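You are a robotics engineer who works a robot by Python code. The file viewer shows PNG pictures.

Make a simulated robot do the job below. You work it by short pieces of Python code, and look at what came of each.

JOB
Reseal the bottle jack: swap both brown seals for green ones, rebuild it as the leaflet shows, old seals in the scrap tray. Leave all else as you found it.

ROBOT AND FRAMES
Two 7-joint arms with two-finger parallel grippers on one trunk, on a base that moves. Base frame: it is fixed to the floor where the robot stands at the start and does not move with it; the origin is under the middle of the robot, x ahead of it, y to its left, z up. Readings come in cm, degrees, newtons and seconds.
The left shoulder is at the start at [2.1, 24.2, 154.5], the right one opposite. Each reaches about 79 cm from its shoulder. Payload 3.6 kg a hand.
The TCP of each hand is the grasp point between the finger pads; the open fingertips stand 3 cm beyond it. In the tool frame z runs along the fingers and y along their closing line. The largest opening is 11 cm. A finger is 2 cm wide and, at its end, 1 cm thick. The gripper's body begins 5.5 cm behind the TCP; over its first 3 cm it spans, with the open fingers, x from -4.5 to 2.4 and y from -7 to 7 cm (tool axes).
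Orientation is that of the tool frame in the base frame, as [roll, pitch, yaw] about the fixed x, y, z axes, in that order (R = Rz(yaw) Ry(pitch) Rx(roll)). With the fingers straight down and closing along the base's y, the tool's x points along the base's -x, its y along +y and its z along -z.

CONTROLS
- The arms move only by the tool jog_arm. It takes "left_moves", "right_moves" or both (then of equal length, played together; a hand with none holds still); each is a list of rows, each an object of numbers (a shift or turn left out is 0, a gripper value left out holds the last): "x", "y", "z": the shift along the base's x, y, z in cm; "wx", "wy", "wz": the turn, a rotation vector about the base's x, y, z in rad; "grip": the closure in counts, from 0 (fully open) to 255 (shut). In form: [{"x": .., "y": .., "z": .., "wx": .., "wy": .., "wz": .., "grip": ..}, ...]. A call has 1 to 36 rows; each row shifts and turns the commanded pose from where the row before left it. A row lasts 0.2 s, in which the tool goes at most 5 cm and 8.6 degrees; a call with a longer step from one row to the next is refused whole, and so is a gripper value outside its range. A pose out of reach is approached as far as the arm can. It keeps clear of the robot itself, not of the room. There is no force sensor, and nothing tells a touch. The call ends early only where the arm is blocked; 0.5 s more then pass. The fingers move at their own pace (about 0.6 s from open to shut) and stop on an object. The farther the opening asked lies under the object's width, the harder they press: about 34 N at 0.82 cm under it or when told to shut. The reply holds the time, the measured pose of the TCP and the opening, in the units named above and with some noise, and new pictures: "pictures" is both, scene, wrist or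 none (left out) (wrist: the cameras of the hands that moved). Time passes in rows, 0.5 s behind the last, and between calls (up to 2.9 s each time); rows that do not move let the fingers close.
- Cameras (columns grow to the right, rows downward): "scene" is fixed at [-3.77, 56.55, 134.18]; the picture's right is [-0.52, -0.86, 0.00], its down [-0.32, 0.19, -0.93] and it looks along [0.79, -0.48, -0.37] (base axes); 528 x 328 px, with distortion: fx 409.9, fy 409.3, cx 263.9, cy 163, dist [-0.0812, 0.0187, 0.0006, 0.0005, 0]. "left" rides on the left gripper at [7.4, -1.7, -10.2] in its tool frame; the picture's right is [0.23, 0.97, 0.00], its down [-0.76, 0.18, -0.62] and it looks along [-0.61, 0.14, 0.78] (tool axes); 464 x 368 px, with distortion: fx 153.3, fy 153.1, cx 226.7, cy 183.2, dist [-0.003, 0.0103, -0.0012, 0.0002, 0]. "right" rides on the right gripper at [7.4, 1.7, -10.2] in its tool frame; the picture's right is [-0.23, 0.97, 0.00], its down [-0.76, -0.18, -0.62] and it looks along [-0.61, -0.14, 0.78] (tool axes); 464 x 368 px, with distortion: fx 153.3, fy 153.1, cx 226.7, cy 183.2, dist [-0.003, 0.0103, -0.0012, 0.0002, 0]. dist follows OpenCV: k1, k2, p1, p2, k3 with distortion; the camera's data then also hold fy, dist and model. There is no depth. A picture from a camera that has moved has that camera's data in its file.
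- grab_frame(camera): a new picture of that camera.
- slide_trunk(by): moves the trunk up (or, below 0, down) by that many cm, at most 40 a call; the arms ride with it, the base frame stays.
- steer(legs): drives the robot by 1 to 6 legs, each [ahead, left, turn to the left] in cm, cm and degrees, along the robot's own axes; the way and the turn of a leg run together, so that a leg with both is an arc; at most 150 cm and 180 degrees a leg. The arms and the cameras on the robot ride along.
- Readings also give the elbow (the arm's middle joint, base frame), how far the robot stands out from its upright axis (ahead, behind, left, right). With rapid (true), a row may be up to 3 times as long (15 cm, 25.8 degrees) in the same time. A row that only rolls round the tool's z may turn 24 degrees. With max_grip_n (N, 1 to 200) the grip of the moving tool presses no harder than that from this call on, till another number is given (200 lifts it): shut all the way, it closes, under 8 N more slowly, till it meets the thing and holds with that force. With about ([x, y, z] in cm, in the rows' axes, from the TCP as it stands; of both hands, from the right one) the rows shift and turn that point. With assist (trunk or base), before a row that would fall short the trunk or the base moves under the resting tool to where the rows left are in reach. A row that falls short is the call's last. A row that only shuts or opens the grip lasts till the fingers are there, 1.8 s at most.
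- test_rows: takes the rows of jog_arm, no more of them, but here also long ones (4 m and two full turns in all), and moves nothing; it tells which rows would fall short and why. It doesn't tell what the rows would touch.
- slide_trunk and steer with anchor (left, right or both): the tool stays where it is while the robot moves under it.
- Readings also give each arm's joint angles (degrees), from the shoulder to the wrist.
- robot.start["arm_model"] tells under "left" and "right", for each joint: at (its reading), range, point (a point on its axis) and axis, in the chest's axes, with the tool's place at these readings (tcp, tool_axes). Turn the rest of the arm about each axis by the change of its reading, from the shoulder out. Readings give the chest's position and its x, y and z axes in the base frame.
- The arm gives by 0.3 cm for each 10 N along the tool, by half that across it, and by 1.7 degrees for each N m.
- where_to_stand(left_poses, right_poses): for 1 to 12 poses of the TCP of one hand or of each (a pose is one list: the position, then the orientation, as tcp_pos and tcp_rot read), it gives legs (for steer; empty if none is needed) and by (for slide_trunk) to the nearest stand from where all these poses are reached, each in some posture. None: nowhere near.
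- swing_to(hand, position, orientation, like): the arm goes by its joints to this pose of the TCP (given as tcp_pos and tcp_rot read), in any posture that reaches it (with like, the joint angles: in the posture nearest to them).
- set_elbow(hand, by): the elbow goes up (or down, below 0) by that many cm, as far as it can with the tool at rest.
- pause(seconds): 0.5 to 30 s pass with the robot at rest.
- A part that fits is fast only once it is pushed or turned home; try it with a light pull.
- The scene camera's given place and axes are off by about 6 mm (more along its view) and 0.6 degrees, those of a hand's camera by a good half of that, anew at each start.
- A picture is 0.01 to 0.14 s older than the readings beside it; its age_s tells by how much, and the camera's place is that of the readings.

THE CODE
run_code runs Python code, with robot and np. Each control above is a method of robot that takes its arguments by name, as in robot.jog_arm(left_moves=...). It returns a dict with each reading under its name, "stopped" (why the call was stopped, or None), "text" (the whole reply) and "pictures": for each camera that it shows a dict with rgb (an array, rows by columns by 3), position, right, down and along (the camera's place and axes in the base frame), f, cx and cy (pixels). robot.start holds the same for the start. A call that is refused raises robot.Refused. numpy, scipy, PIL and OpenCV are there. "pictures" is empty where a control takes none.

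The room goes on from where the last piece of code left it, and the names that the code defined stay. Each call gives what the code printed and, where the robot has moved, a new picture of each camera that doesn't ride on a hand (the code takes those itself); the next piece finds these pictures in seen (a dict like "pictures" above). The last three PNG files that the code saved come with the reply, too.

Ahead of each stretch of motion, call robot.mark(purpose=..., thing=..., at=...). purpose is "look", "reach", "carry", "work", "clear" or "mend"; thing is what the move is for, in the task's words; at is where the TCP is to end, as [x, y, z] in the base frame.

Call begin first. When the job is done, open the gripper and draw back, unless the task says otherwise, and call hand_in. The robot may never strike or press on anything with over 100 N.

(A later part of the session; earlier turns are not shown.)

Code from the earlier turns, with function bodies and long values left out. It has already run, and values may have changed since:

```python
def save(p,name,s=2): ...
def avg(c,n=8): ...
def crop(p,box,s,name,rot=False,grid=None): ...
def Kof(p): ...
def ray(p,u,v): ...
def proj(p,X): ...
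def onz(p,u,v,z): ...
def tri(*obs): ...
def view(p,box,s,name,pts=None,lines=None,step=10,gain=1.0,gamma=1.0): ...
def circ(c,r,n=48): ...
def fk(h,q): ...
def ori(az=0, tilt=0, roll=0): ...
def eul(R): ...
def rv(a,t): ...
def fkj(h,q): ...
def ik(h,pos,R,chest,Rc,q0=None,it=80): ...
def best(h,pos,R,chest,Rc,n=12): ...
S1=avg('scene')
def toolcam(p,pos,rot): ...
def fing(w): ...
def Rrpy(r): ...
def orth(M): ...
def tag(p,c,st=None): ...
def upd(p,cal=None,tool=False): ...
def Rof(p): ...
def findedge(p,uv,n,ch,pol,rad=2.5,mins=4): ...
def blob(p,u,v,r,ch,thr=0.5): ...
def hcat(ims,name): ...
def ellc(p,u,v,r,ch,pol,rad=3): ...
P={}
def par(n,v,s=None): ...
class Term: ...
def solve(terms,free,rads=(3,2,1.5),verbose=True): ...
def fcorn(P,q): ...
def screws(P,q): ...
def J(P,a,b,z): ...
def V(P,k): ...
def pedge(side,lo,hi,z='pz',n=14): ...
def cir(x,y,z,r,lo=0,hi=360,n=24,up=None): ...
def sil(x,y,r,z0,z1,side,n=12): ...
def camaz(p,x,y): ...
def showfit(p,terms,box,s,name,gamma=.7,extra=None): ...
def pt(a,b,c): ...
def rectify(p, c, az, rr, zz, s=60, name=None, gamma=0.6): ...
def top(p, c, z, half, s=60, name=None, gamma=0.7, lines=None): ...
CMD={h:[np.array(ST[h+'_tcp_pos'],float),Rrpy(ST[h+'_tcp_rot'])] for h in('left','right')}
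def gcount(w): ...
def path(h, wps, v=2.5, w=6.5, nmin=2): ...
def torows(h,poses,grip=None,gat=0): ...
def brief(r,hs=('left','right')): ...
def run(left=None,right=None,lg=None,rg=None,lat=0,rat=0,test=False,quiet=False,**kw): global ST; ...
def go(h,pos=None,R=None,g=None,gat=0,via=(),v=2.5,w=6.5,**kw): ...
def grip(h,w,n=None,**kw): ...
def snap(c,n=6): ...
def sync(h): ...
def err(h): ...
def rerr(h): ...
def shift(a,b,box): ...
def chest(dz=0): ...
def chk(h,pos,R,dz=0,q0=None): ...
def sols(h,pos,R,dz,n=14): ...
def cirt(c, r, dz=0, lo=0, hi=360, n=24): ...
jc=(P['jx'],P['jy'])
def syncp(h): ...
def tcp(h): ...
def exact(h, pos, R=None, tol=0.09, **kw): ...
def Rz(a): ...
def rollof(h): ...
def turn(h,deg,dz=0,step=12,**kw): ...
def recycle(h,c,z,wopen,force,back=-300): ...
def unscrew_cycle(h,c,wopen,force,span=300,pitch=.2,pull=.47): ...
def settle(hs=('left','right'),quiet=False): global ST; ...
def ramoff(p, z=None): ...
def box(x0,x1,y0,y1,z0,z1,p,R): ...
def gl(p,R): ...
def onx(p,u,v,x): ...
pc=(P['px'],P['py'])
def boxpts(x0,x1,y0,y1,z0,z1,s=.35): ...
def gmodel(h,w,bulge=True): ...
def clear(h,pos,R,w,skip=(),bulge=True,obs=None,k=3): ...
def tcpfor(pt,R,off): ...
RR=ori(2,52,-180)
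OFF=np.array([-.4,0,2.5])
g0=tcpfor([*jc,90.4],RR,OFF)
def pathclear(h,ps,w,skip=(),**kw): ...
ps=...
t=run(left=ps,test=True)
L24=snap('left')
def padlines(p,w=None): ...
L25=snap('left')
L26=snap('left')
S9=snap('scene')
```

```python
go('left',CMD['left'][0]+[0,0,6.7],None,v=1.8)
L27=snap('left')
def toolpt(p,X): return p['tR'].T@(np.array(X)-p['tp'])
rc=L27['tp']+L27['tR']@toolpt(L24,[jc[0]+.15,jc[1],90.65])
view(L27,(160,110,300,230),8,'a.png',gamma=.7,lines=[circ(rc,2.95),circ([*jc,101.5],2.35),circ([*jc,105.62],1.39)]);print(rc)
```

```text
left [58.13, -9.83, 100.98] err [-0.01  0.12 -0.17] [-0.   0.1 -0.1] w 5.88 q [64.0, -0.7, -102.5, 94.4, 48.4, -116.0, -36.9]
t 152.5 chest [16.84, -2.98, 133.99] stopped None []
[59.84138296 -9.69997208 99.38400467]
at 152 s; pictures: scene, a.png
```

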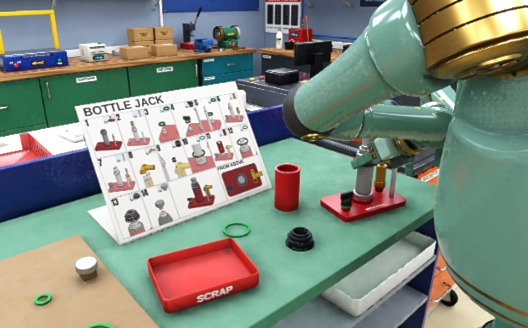

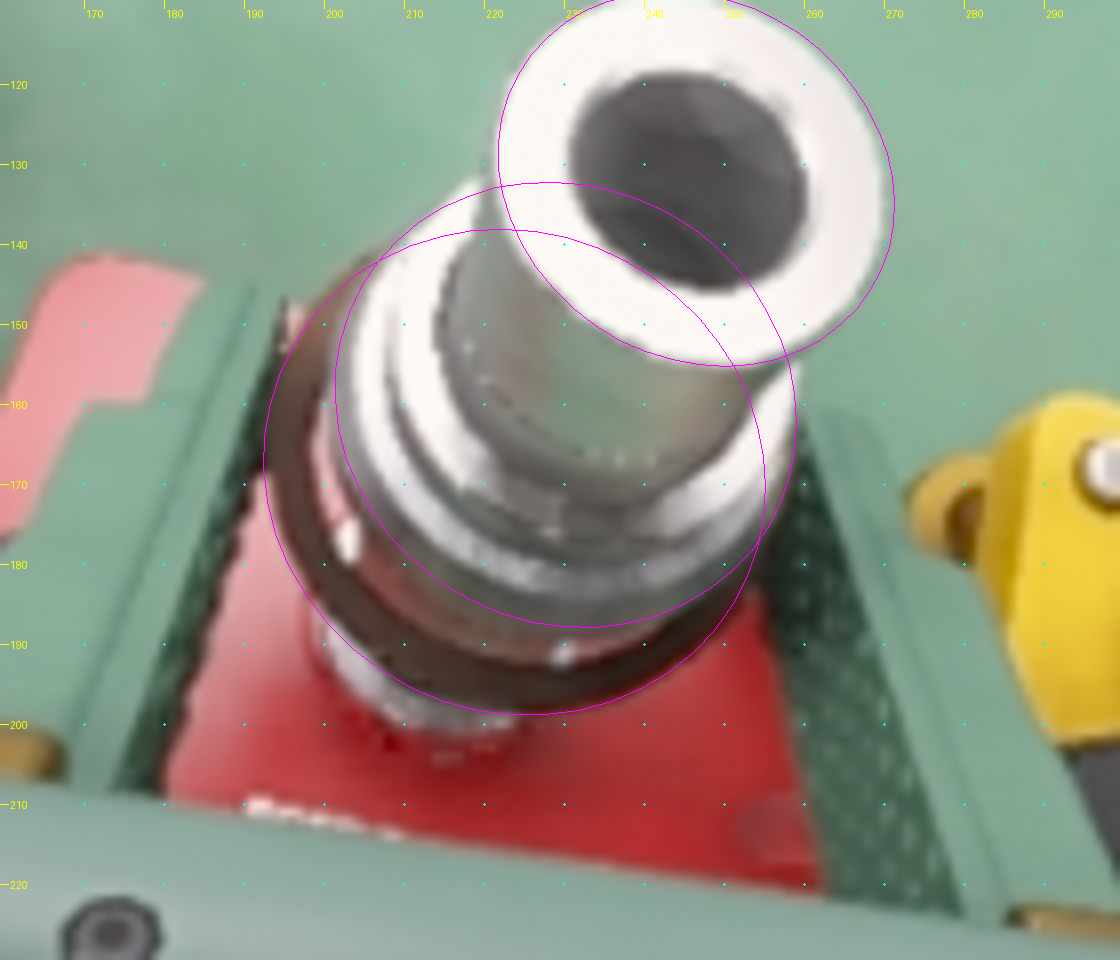

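```python
go('left',CMD['left'][0]+[0,-.07,3],None,via=[(CMD['left'][0]+[0,-.07,.3],None)],v=.7)
L28=snap('left')
view(L28,(160,110,300,230),6,'a.png',gamma=.7)
```

```text
left [58.14, -9.9, 104.06] err [-0.    0.12 -0.09] [ 0.1  0.1 -0. ] w 5.88 q [66.1, -0.3, -99.7, 97.9, 53.2, -120.8, -36.3]
t 154.1 chest [16.83, -2.97, 134.0] stopped None []
at 154 s; pictures: scene, a.png
```

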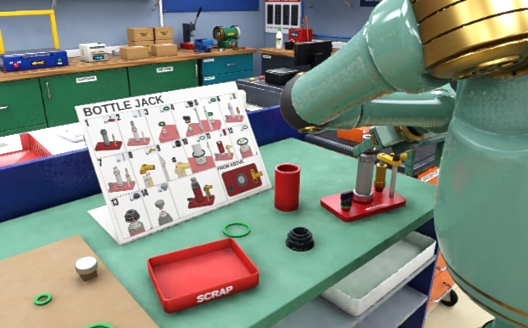

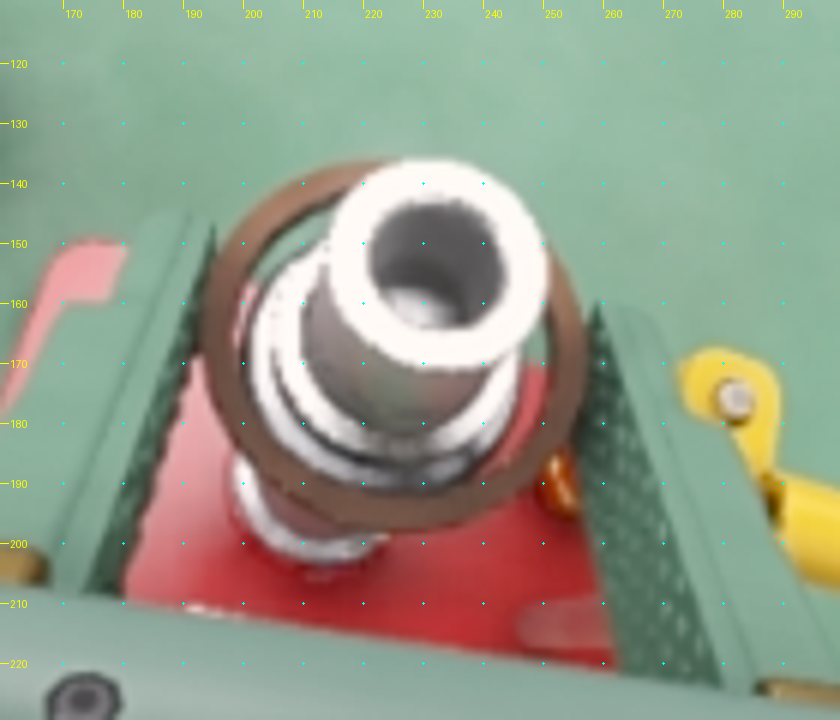

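```python
RT_=ori(5,48,-180);gt=tcpfor([54.5,37.5,89.6],RT_,OFF)
ps=path('left',[([58.14,-9.9,109.8],RR),([56.5,0,110],RR),([53.5,30,102],RT_),(gt+[0,0,3],RT_),(gt,RT_)],v=3.5)
t=run(left=ps,test=True);print(gt)
if 'every row' in t:
    run(left=ps)
    Lx=snap('left');Sx=snap('scene');view(Lx,(80,40,380,240),4,'a.png',gamma=.8)
```

```text
20 rows: every row is in reach
[52.91584141 37.36140408 91.57008445]
left [52.84, 37.32, 91.42] err [-0.08 -0.04 -0.15] [ 0.1  0.2 -0.1] w 5.88 q [59.9, 73.8, -117.2, 111.2, -9.8, -51.4, -47.3]
t 158.9 chest [16.83, -2.95, 133.95] stopped None []
at 159 s; pictures: scene, a.png
```

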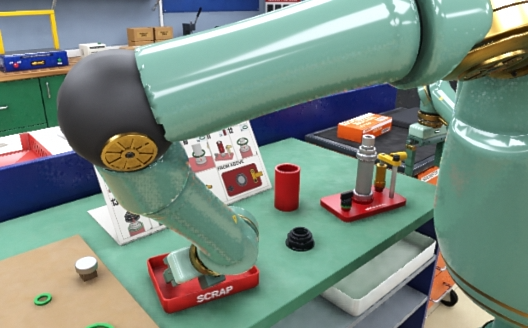

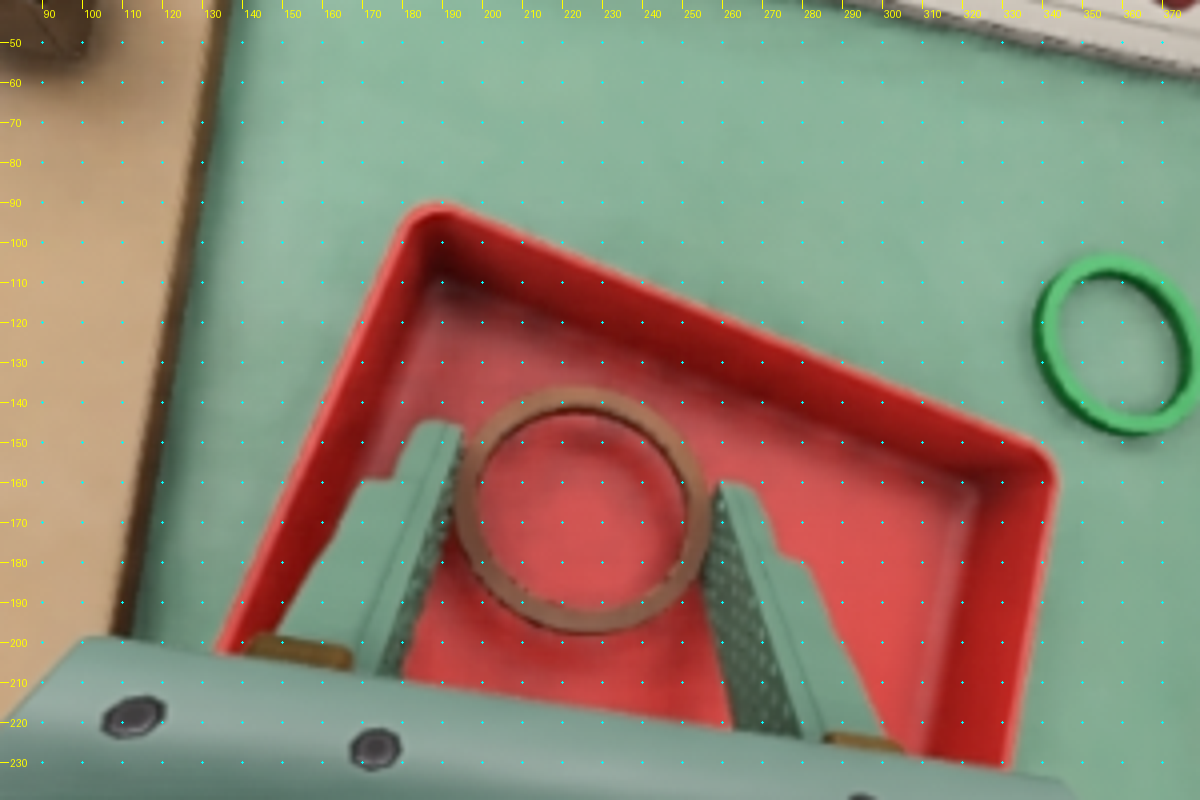

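```python
go('left',CMD['left'][0]+[0,0,-.3],None,v=.6,quiet=True)
robot.mark(purpose='clear',thing='brown tank seal',at=[52.9,37.3,98])
grip('left',6.7,quiet=True)
go('left',CMD['left'][0]+[0,0,7],None,v=2.5)
L29=snap('left');view(L29,(0,0,464,260),3,'a.png',step=20)
cc=(P['cx'],P['cy'])
for ro in(-90,-45,0,45,90,135,180):
    R=ori(0,0,ro);pos=np.array([*cc,102.5])
    print(ro,clear('right',pos,R,2.4,skip=('cap','post','sock1','sock2','sock3','tube1','tube2','plunger')),chk('right',pos,R)[:2],chk('right',pos+[0,0,3],R)[1])
```

```text
left [52.77, 37.49, 98.23] err [-0.15  0.13 -0.04] [ 0.1  0.1 -0.1] w 6.7 q [66.9, 83.6, -114.7, 122.8, 2.0, -50.5, -62.0]
t 161.8 chest [16.83, -2.95, 133.95] stopped None []
-90 [(3.11, 'fing', 'barrel'), (3.65, 'fing', 'head'), (4.03, 'fing', 'thr')] (array([ 22.9, -20. ,  11.3, 105.5,  83.7, 161. , 169. ]), 9.79) 10.61
-45 [(2.29, 'rail', 'ram'), (2.44, 'fing', 'head'), (2.78, 'fing', 'thr')] (array([ 20.9, -20. ,  -1.7, 102.5,  86.9, 161. , 150.3]), 2.89) 5.06
0 [(2.29, 'rail', 'ram'), (2.44, 'fing', 'head'), (2.78, 'fing', 'thr')] (array([ 20.9, -20. ,  -1.7, 102.5,  86.9, 161. , 105.3]), 2.89) 5.06
45 [(2.59, 'bulge', 'ram'), (3.11, 'fing', 'barrel'), (3.55, 'fing', 'head')] (array([ 20.9, -20. ,  -1.7, 102.5,  86.9, 161. ,  60.3]), 2.89) 5.06
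90 [(2.64, 'bulge', 'ram'), (3.11, 'fing', 'barrel'), (3.65, 'fing', 'head')] (array([ 37.4,  18.6, -39.3, 103.9, 148.7, 160.1,  67. ]), 0.0) 5.06
135 [(2.29, 'rail', 'ram'), (2.44, 'fing', 'head'), (2.78, 'fing', 'thr')] (array([ 37.9,  19.2, -40.1, 103.9, 151.3, 158.2,  24.5]), 0.0) 0.0
180 [(2.29, 'rail', 'ram'), (2.44, 'fing', 'head'), (2.78, 'fing', 'thr')] (array([ 78.4, -20. , 105. , 127. ,  44.1, 161. , 169. ]), 30.14) 29.9
at 162 s; pictures: scene, a.png
```

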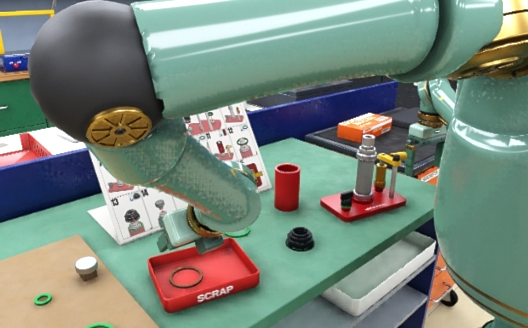

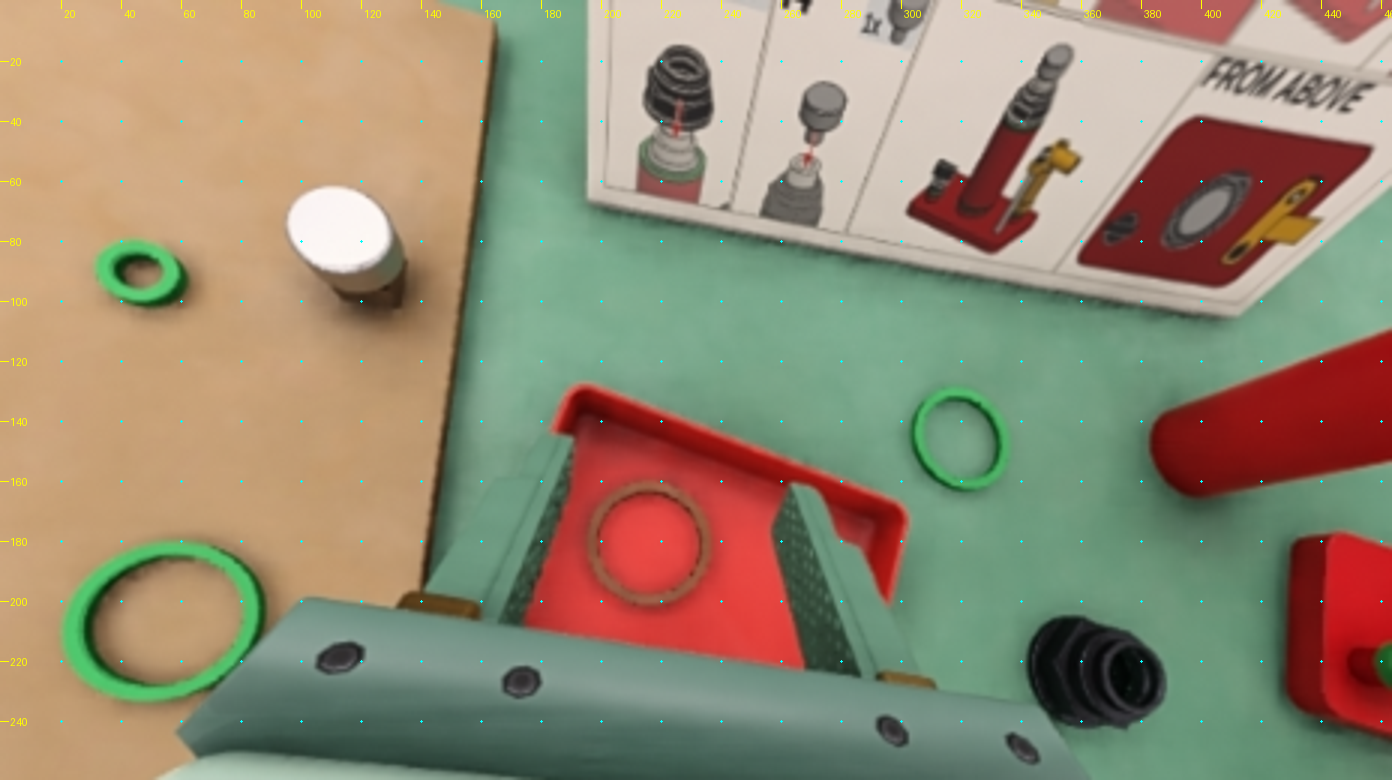

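```python
for dz in(6,10,14):
    print(dz)
    for n,pos,R in[('cap',[*cc,102.5],ori(0,0,0)),('capup',[*cc,105.5],ori(0,0,0)),('bar',[*pc,98.6],ori()),('barup',[*pc,104],ori()),('park',[57,-28,91],ori()),('park2',[70,-24,92],ori())]:
        print('  ',n,chk('right',pos,R,dz))
    R=ori(-3,62,-180);pos=tcpfor([*pc,90.4],R,[-.5,0,2.6]);print('   left seal',chk('left',pos,R,dz,q0=[58,-4,-111,79,37,-100,-36]),clear('left',pos,R,3.3,skip=('barrel','plunger','cap','sock1','sock2','sock3','tube1','tube2'),k=5))
print(chk('left',pos,R,0,q0=[58,-4,-111,79,37,-100,-36]))
```

```text
6
   cap (array([ 18.5, -19.6,  -0.4,  98.1,  97.4, 150.4, 115.3]), 0.0, array([ 30., -17., 112.]))
   capup (array([ 20.1, -20. ,  -1. , 100.9,  87.2, 161. , 105.3]), 0.68, array([ 30., -16., 113.]))
   bar (array([ 25.3, -20. ,   6. ,  81.7, 112.4, 129. , 130.8]), 0.0, array([ 33., -17., 114.]))
   barup (array([ 27.5, -18.6,   2. ,  88.7,  99.9, 148.8, 117.5]), 0.0, array([ 34., -17., 114.]))
   park (array([ 17.7, -15.5,  20.9,  83.9, 123.1, 113.6, 124.2]), 0.0, array([ 29., -20., 111.]))
   park2 (array([ 47.7, -10.5,  24.7,  35.5, 127.5,  92.2, 147.2]), 0.0, array([ 42., -23., 120.]))
   left seal (array([ 34.2, -20. , -90. ,  39.7, -14.9, -72.1, -54.6]), 0.53, array([ 34.,   8., 116.])) [(0.37, 'fing', 'floor'), (0.78, 'rail', 'post'), (1.02, 'fing', 'post'), (1.74, 'fing', 'foot'), (2.19, 'fing', 'thr')]
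10
   cap (array([ 16.6, -20. ,   1.7,  92.9, 109.2, 134.8, 127. ]), 0.0, array([ 29., -17., 116.]))
   capup (array([ 18. , -20. ,   0.4,  96.9, 100.8, 145.7, 118.7]), 0.0, array([ 29., -16., 116.]))
   bar (array([ 24.7, -20. ,   8.4,  75.1, 119.1, 117. , 138.1]), 0.0, array([ 33., -17., 118.]))
   barup (array([ 25.7, -20. ,   5.3,  83.7, 109.5, 133.4, 127.8]), 0.0, array([ 33., -17., 118.]))
   park (array([ 18.7, -15.4,  24.1,  75.2, 127.9, 102. , 129.9]), 0.0, array([ 30., -20., 115.]))
   park2 (array([ 56.8,  -4.6,  28. ,   7.2, 131.7,  70.6, 161.7]), 0.66, array([ 46., -26., 128.]))
   left seal (array([ 32.1, -20. , -90. ,  34.2, -21.2, -65.6, -51.9]), 2.45, array([ 33.,   8., 119.])) [(0.37, 'fing', 'floor'), (0.78, 'rail', 'post'), (1.02, 'fing', 'post'), (1.74, 'fing', 'foot'), (2.19, 'fing', 'thr')]
14
   cap (array([ 15.6, -20. ,   3.8,  86.6, 117.3, 122.1, 135.4]), 0.0, array([ 28., -17., 120.]))
   capup (array([ 16.2, -20. ,   2.2,  91.5, 111.4, 131.5, 129.3]), 0.0, array([ 28., -17., 120.]))
   bar (array([ 25.4, -20. ,  11.8,  66.8, 123.9, 105.3, 144.3]), 0.0, array([ 33., -17., 122.]))
   barup (array([ 24.8, -20. ,   7.5,  77.6, 116.9, 121.2, 135.7]), 0.0, array([ 33., -17., 122.]))
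   park (array([ 20.7, -14.3,  27.1,  64.6, 132.1,  90.5, 135.5]), 0.0, array([ 31., -21., 120.]))
   park2 (array([ 64.7,   4.3,  39.1,   5. , 123.3,  50.4, 169. ]), 5.15, array([ 47., -31., 135.]))
   left seal (array([ 26.8, -20. , -75.5,  27.1, -40.9, -57.9, -53.3]), 5.78, array([ 31.,   8., 122.])) [(0.37, 'fing', 'floor'), (0.78, 'rail', 'post'), (1.02, 'fing', 'post'), (1.74, 'fing', 'foot'), (2.19, 'fing', 'thr')]
(array([  55.9,  -18.6, -117.8,   58.5,   26.8,  -91.5,  -37.9]), 0.0, array([ 41.,   9., 116.]))
at 162 s; pictures: none, as the robot has not moved
```

```python
robot.mark(purpose='reach',thing='black cap on the post',at=[*cc,102.4])
r=robot.slide_trunk(by=9);ST=r;sync('left');sync('right');brief(r)
ps=path('right',[([59,-27,106],ori(0,0,-15)),([*cc,106.3],ori(0,0,-35)),([*cc,105.2],None)],v=3)
print(pathclear('right',ps[:3],11),pathclear('right',ps[3:],2.8))
t=run(right=ps,test=True)
if 'every row' in t:
    run(right=ps,rg=2.8,quiet=True);settle(('right',))
    R4=snap('right');view(R4,(160,80,320,220),7,'a.png',gamma=.7,lines=[circ([*cc,100.46],.8),circ([*pc,99.52],.3),circ([*jc,105.62],1.39)])
```

```text
left [52.9, 37.47, 106.99] err [0. 0. 0.] [0. 0. 0.] w 6.7 q [33.0, 82.5, -78.9, 120.8, 5.7, -48.9, -69.7]
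right [61.12, -33.45, 103.7] err [0. 0. 0.] [0. 0. 0.] w 11.03 q [27.5, -5.2, 17.9, 84.7, 113.5, 139.2, 108.4]
t 163.5 chest [15.84, -2.95, 142.99] stopped None []
[((1.94, 'fing', 'tube2'), 1), ((2.7, 'fing', 'tube2'), 2), ((3.43, 'fing', 'tube2'), 0)] [((1.8, 'fing', 'cap'), 4), ((2.72, 'fing', 'cap'), 2), ((2.78, 'fing', 'tube2'), 0)]
8 rows: every row is in reach
right [57.04, -16.92, 105.39] err [-0.07 -0.04  0.19] [-0.1 -0.  -0.1] w 2.82 q [20.4, -4.3, -14.6, 95.5, 115.0, 154.8, 164.7]
t 166.6 chest [15.82, -2.96, 143.03] stopped None []
at 167 s; pictures: scene, a.png
```

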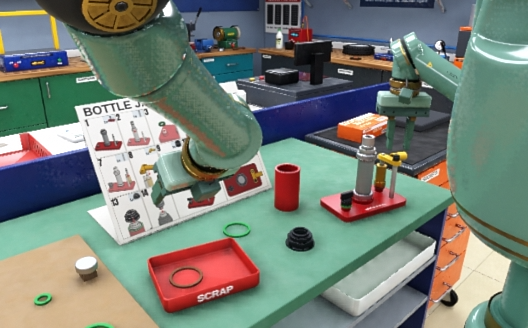

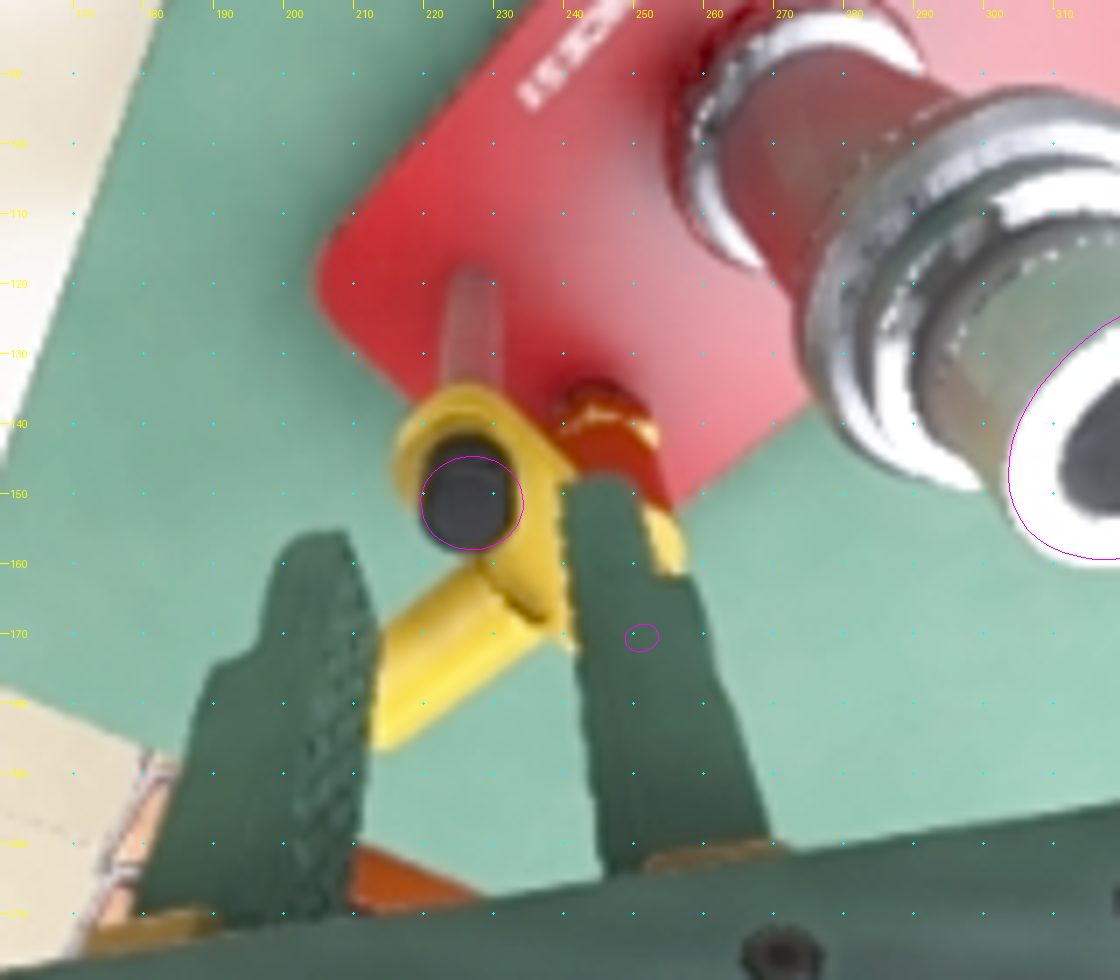

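```python
c=onz(R4,226.3,151.7,100.46);print(c)
syncp('right');go('right',[c[0],c[1],102.4],None,v=1.2,quiet=True);settle(('right',))
R5=snap('right');print(onz(R5,226.3,168,100.46))
grip('right',0,25)
R6=snap('right');Sb=snap('scene');z0=tcp('right')[2]
robot.mark(purpose='work',thing='black cap on the post',at=[*cc,102.9])
go('right',CMD['right'][0]+[0,0,.5],None,v=.4)
R7=snap('right');Sc=snap('scene')
hcat([view(p,(195,130,265,200),7,None,gamma=.7) for p in(R5,R6,R7)],'a.png')
hcat([view(p,(370,135,415,185),14,None,gamma=.7) for p in(Sb,Sc)],'b.png')
```

```text
[ 57.06985844 -16.93739545 100.46      ]
right [57.16, -16.94, 102.27] err [ 0.09 -0.   -0.13] [ 0.  -0.1  0. ] w 2.85 q [18.0, -8.2, -10.2, 91.6, 119.8, 141.6, 170.2]
t 168.3 chest [15.82, -2.92, 143.03] stopped None []
[ 57.28648708 -17.00362632 100.46      ]
right [57.18, -16.88, 102.33] err [ 0.11  0.06 -0.07] [ 0.  -0.3 -0.1] w 1.5 q [17.9, -8.2, -10.1, 91.8, 119.8, 141.7, 170.1]
t 169.1 chest [15.72, -2.99, 142.98] stopped None []
right [57.04, -17.03, 102.84] err [-0.03 -0.09 -0.06] [ 0.1 -0.4 -0.1] w 1.5 q [18.0, -7.8, -10.5, 92.7, 119.2, 143.2, 169.3]
t 170.1 chest [15.73, -2.97, 142.98] stopped None []
at 170 s; pictures: scene, a.png, b.png
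```

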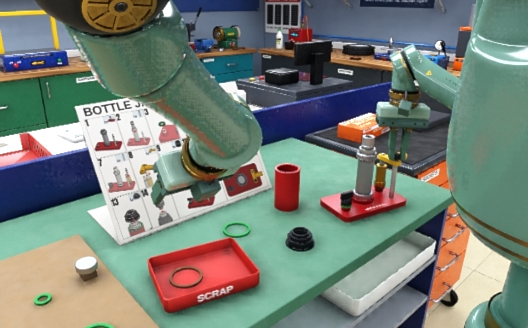

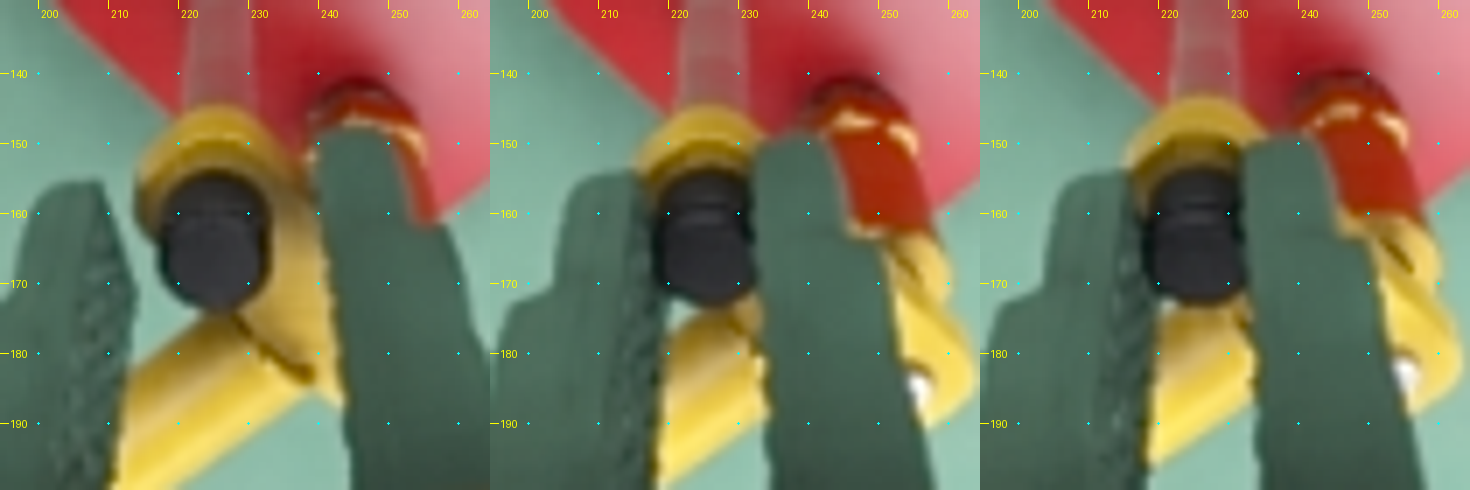

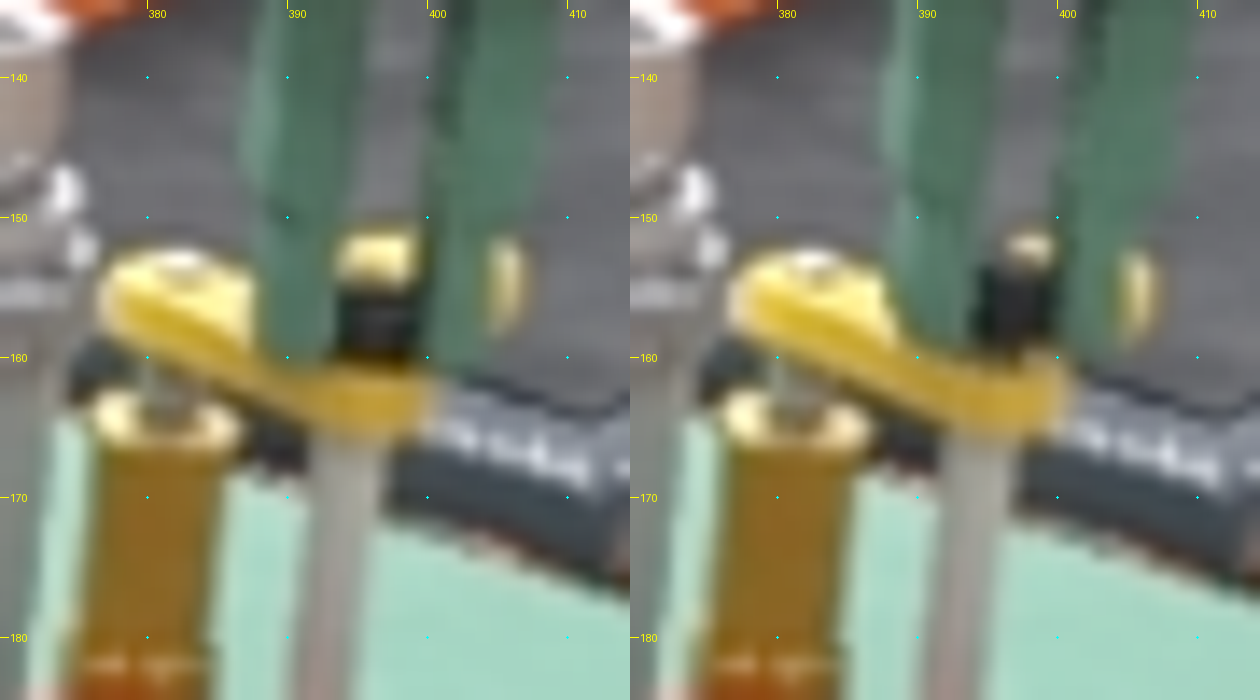

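```python
robot.mark(purpose='carry',thing='black cap on the post',at=[55.5,-29,91.2])
go('right',CMD['right'][0]+[0,0,2.3],None,v=1)
R8=snap('right');Sc=snap('scene',12)
hcat([view(R8,(195,115,265,200),9,None,gamma=.7),rectify(Sc,cc,camaz(S1,*cc),(-4,4),(96,105),85)],'a.png')
```

```text
right [57.12, -16.87, 105.03] err [ 0.05  0.07 -0.17] [ 0.2 -0.3  0.1] w 1.49 q [19.2, -8.5, -10.3, 95.3, 110.9, 152.7, 161.1]
t 171.1 chest [15.84, -3.02, 143.01] stopped None []
at 171 s; pictures: scene, a.png
```

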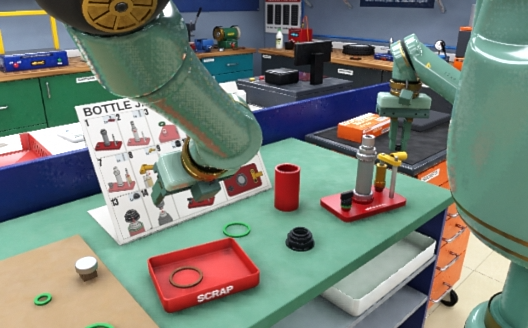

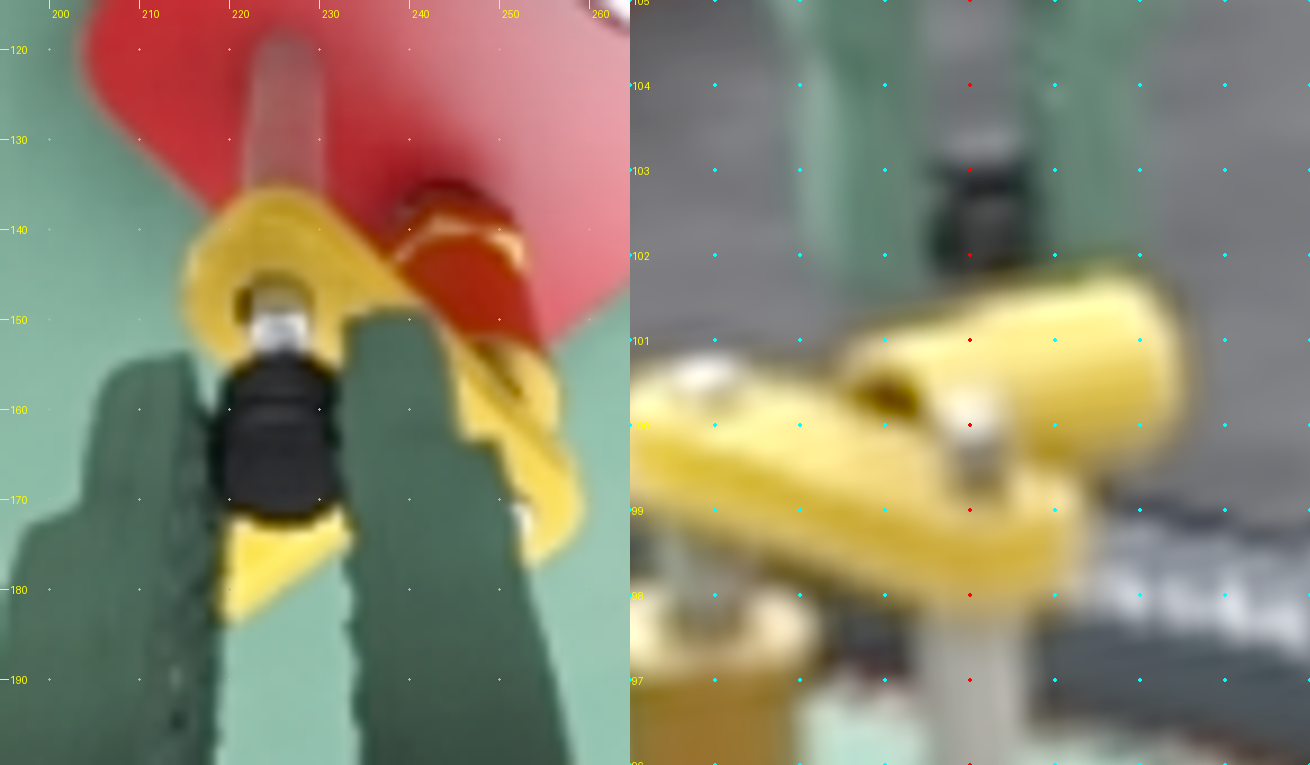

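```python
Rcap=R8
ps=path('right',[([56,-25,104],ori(0,0,-20)),([55.5,-29,96],ori(0,0,0)),([55.5,-29,92],None)],v=3)
t=run(right=ps,test=True)
if 'every row' in t:
    run(right=ps,quiet=True);settle(('right',));syncp('right')
    go('right',[55.5,-29,91.05],None,v=.4)
    Rx=snap('right');Sx=snap('scene')
    hcat([view(Rx,(195,115,265,200),9,None,gamma=.7),rectify(Sx,(55.5,-29),camaz(S1,55.5,-29),(-4,4),(85,94),85)],'a.png')
```

```text
10 rows: every row is in reach
right [55.4, -28.87, 91.95] err [-0.1   0.13 -0.05] [-0.1 -0.4 -0.2] w 1.49 q [12.5, -4.9, 9.5, 80.9, 137.1, 111.4, 135.3]
t 174.1 chest [15.83, -3.02, 143.03] stopped None []
right [55.67, -29.17, 91.16] err [ 0.17 -0.17  0.11] [-0.  -0.3 -0.2] w 1.49 q [13.1, -5.3, 10.5, 78.6, 137.8, 108.7, 136.0]
t 175.1 chest [15.83, -3.02, 143.03] stopped None []
at 175 s; pictures: scene, a.png
```

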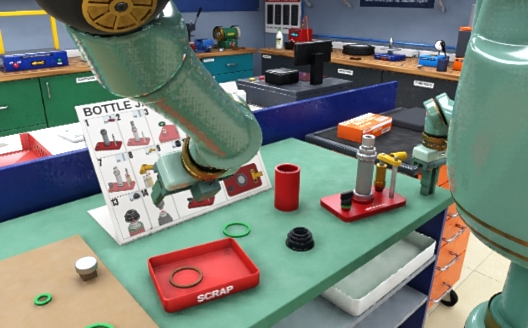

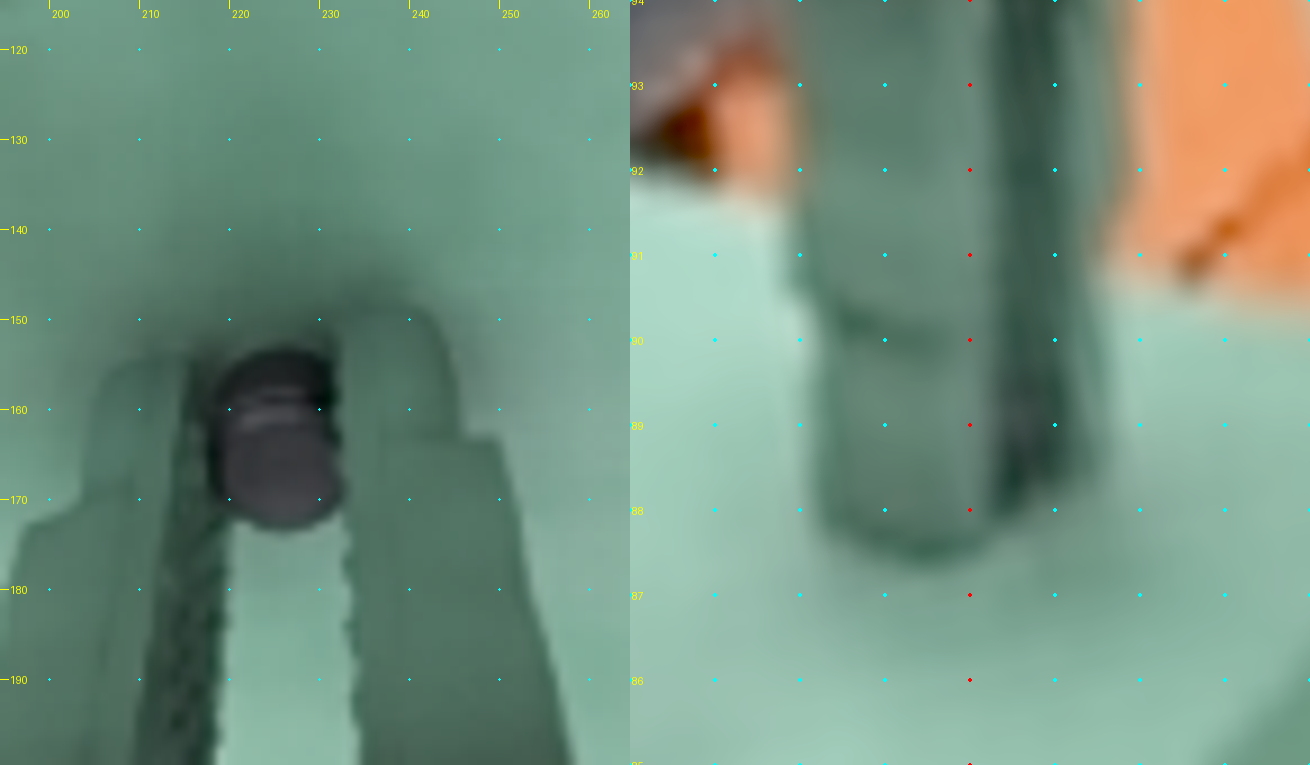

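```python
go('right',CMD['right'][0]+[0,0,-.13],None,v=.4)
CAP=dict(pos=tcp('right'),roll=rollof('right'))
robot.mark(purpose='clear',thing='black cap on the post',at=[55.6,-29,95])
grip('right',3.4,quiet=True)
go('right',CMD['right'][0]+[0,0,4],None,v=2,quiet=True)
Rcapb=snap('right')
sk=J(P,0,-9.85,0)[0];print(sk)
ps=path('right',[([57,-26,104],ori(0,0,50)),([sk[0],sk[1],106],ori(0,0,86.9)),([sk[0],sk[1],104.6],None)],v=3,w=8)
print(pathclear('right',ps,3.4))
t=run(right=ps,test=True)
if 'every row' in t:
    robot.mark(purpose='reach',thing='yellow handle socket',at=[sk[0],sk[1],101.4])
    run(right=ps,quiet=True);settle(('right',))
    R9=snap('right',10)
    hcat([view(R9,(175,110,285,215),8,None,gamma=1,lines=[circ([*cc,100.15],.35),circ([*pc,99.52],.35),circ([*jc,105.62],1.39)]),top(R9,(59.3,-19),99.1,4.5,90,gamma=1)],'a.png')
    top(Rcapb,(55.6,-29),89.3,2.5,100,'b.png')
```

```text
right [55.72, -29.12, 91.06] err [ 0.22 -0.12  0.14] [-0.  -0.3 -0.2] w 1.49 q [13.2, -5.3, 10.6, 78.3, 137.9, 108.5, 136.1]
t 175.6 chest [15.81, -3.02, 143.03] stopped None []
[ 59.33413486 -19.66835157   0.        ]
[((1.37, 'fing', 'tube1'), 12), ((1.46, 'rail', 'tube2'), 0), ((1.83, 'fing', 'tube2'), 8)]
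13 rows: every row is in reach
right [59.53, -19.68, 104.57] err [ 0.2  -0.01 -0.03] [0.1 0.2 0.2] w 3.37 q [27.9, 10.3, -25.9, 89.6, 146.6, 141.1, 65.2]
t 180.7 chest [15.83, -3.02, 142.99] stopped None []
at 181 s; pictures: scene, a.png, b.png
```

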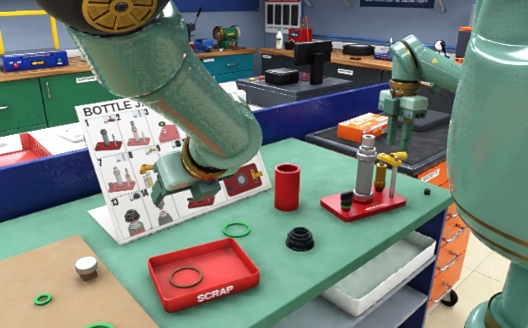

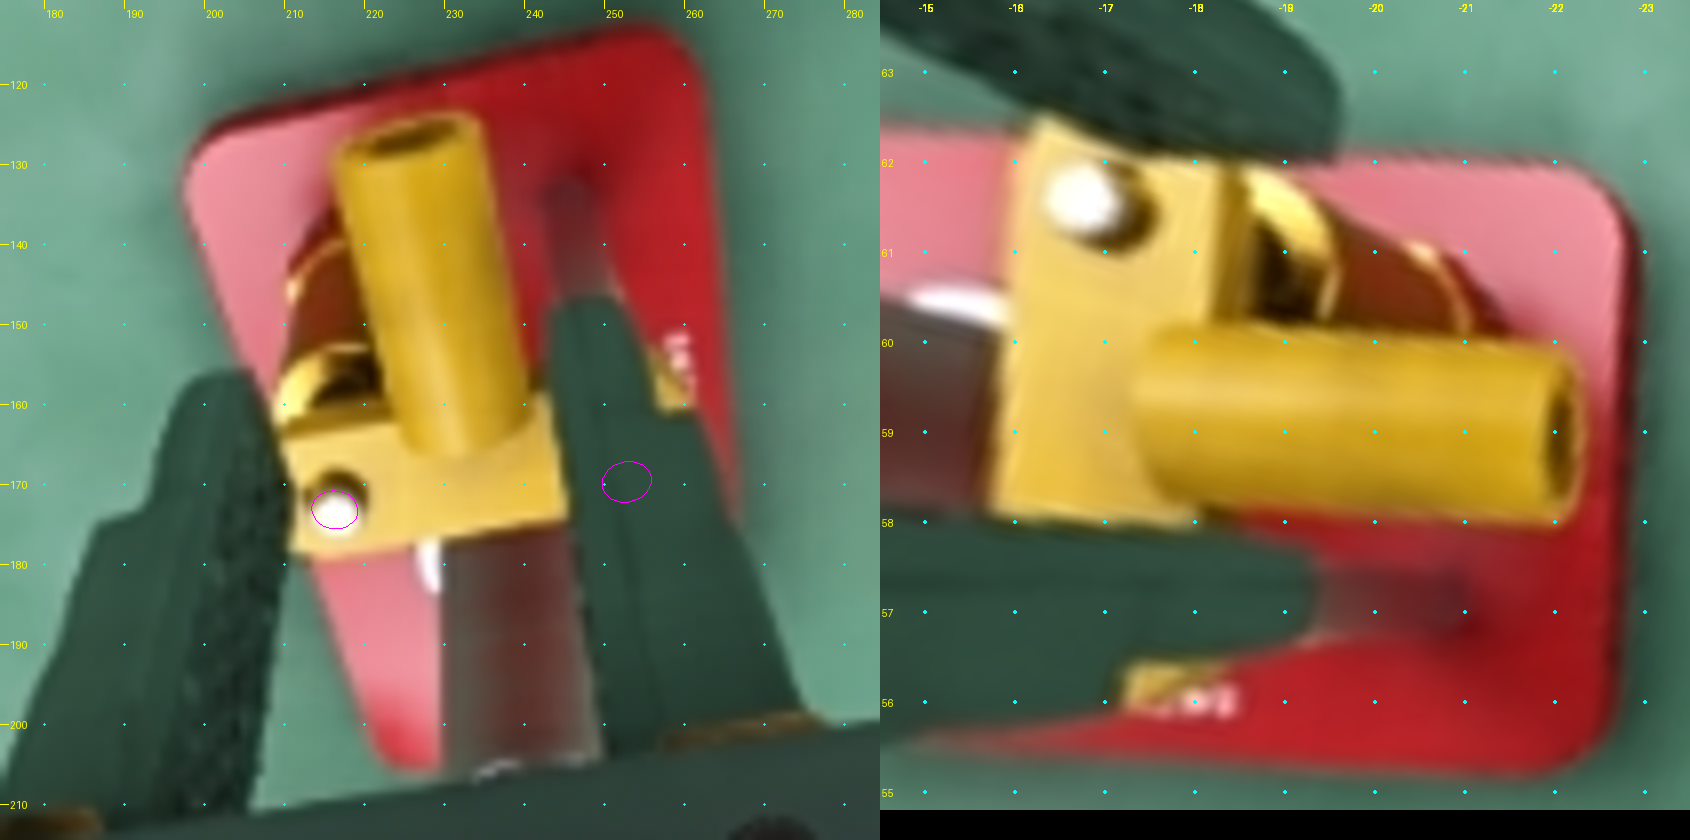

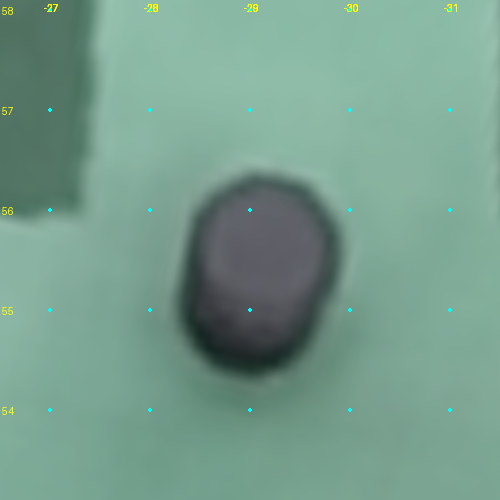

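```python
syncp('right');go('right',[59.12,-19.7,101.35],None,v=1.2,quiet=True);settle(('right',))
R10=snap('right')
grip('right',0,25)
R11=snap('right');Sb=snap('scene');SOCK=dict(home=tcp('right'),cmd=CMD['right'][0].copy(),R=CMD['right'][1].copy())
robot.mark(purpose='work',thing='yellow handle socket',at=[59.12,-19.7,102])
go('right',CMD['right'][0]+[0,0,.6],None,v=.4)
R12=snap('right');Sc=snap('scene')
hcat([view(p,(190,125,270,210),7,None,gamma=1) for p in(R10,R11,R12)],'a.png')
hcat([view(p,(370,135,415,185),14,None,gamma=.9) for p in(Sb,Sc)],'b.png')
```

```text
right [59.15, -19.73, 101.39] err [ 0.03 -0.03  0.04] [0.1 0.2 0.2] w 3.37 q [23.8, 6.0, -20.9, 86.4, 144.1, 134.2, 64.2]
t 182.4 chest [15.83, -3.02, 143.01] stopped None []
right [59.16, -19.78, 101.41] err [ 0.04 -0.08  0.06] [0.  0.2 0.4] w 1.97 q [23.9, 6.1, -20.9, 86.3, 144.1, 134.3, 64.0]
t 183.6 chest [15.81, -3.03, 143.01] stopped None []
right [59.12, -19.75, 102.04] err [ 0.   -0.05  0.09] [0.  0.3 0.2] w 1.97 q [24.3, 6.6, -21.6, 87.3, 143.7, 136.0, 63.8]
t 184.5 chest [15.85, -3.02, 143.01] stopped None []
at 185 s; pictures: scene, a.png, b.png
```

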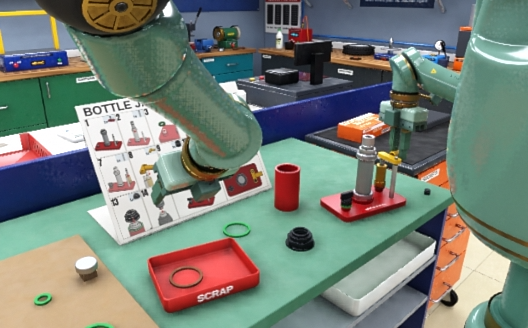

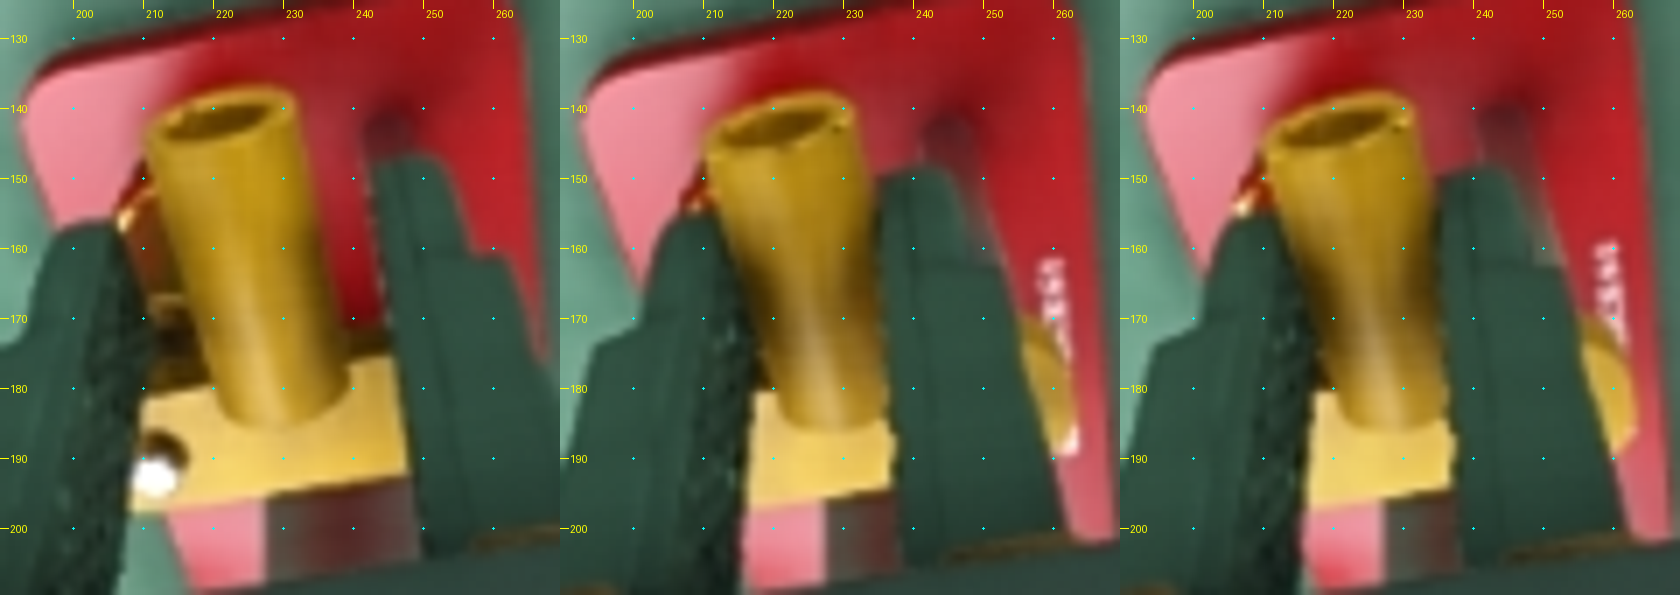

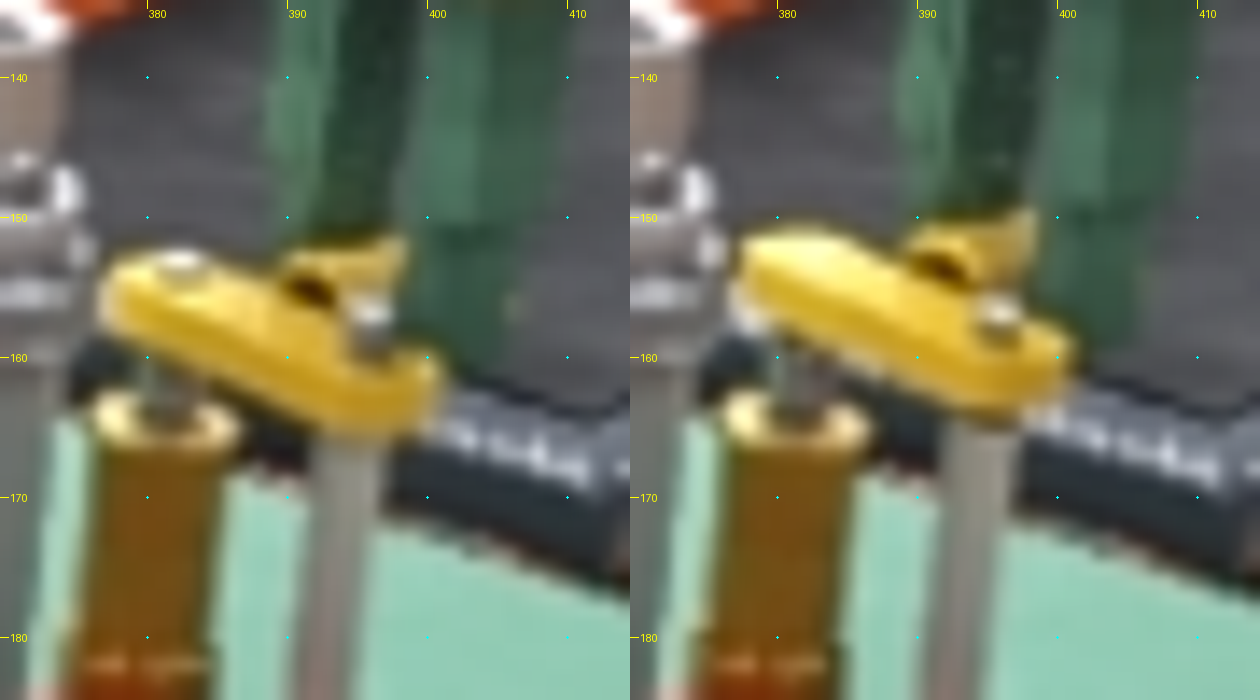

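```python
robot.mark(purpose='carry',thing='yellow handle socket',at=[65,-28,91.3])
go('right',CMD['right'][0]+[0,0,2.2],None,v=.8)
R13=snap('right',10);S10=snap('scene',12)
hcat([view(R13,(190,110,280,215),8,None,gamma=1),rectify(S10,pc,camaz(S1,*pc),(-3,6),(94,104),85)],'a.png')
```

```text
right [59.03, -19.71, 104.14] err [-0.09 -0.01 -0.01] [0.  0.3 0.2] w 1.97 q [26.1, 8.7, -23.7, 90.3, 142.9, 142.2, 62.3]
t 185.7 chest [15.85, -3.03, 143.01] stopped None []
at 186 s; pictures: scene, a.png
```

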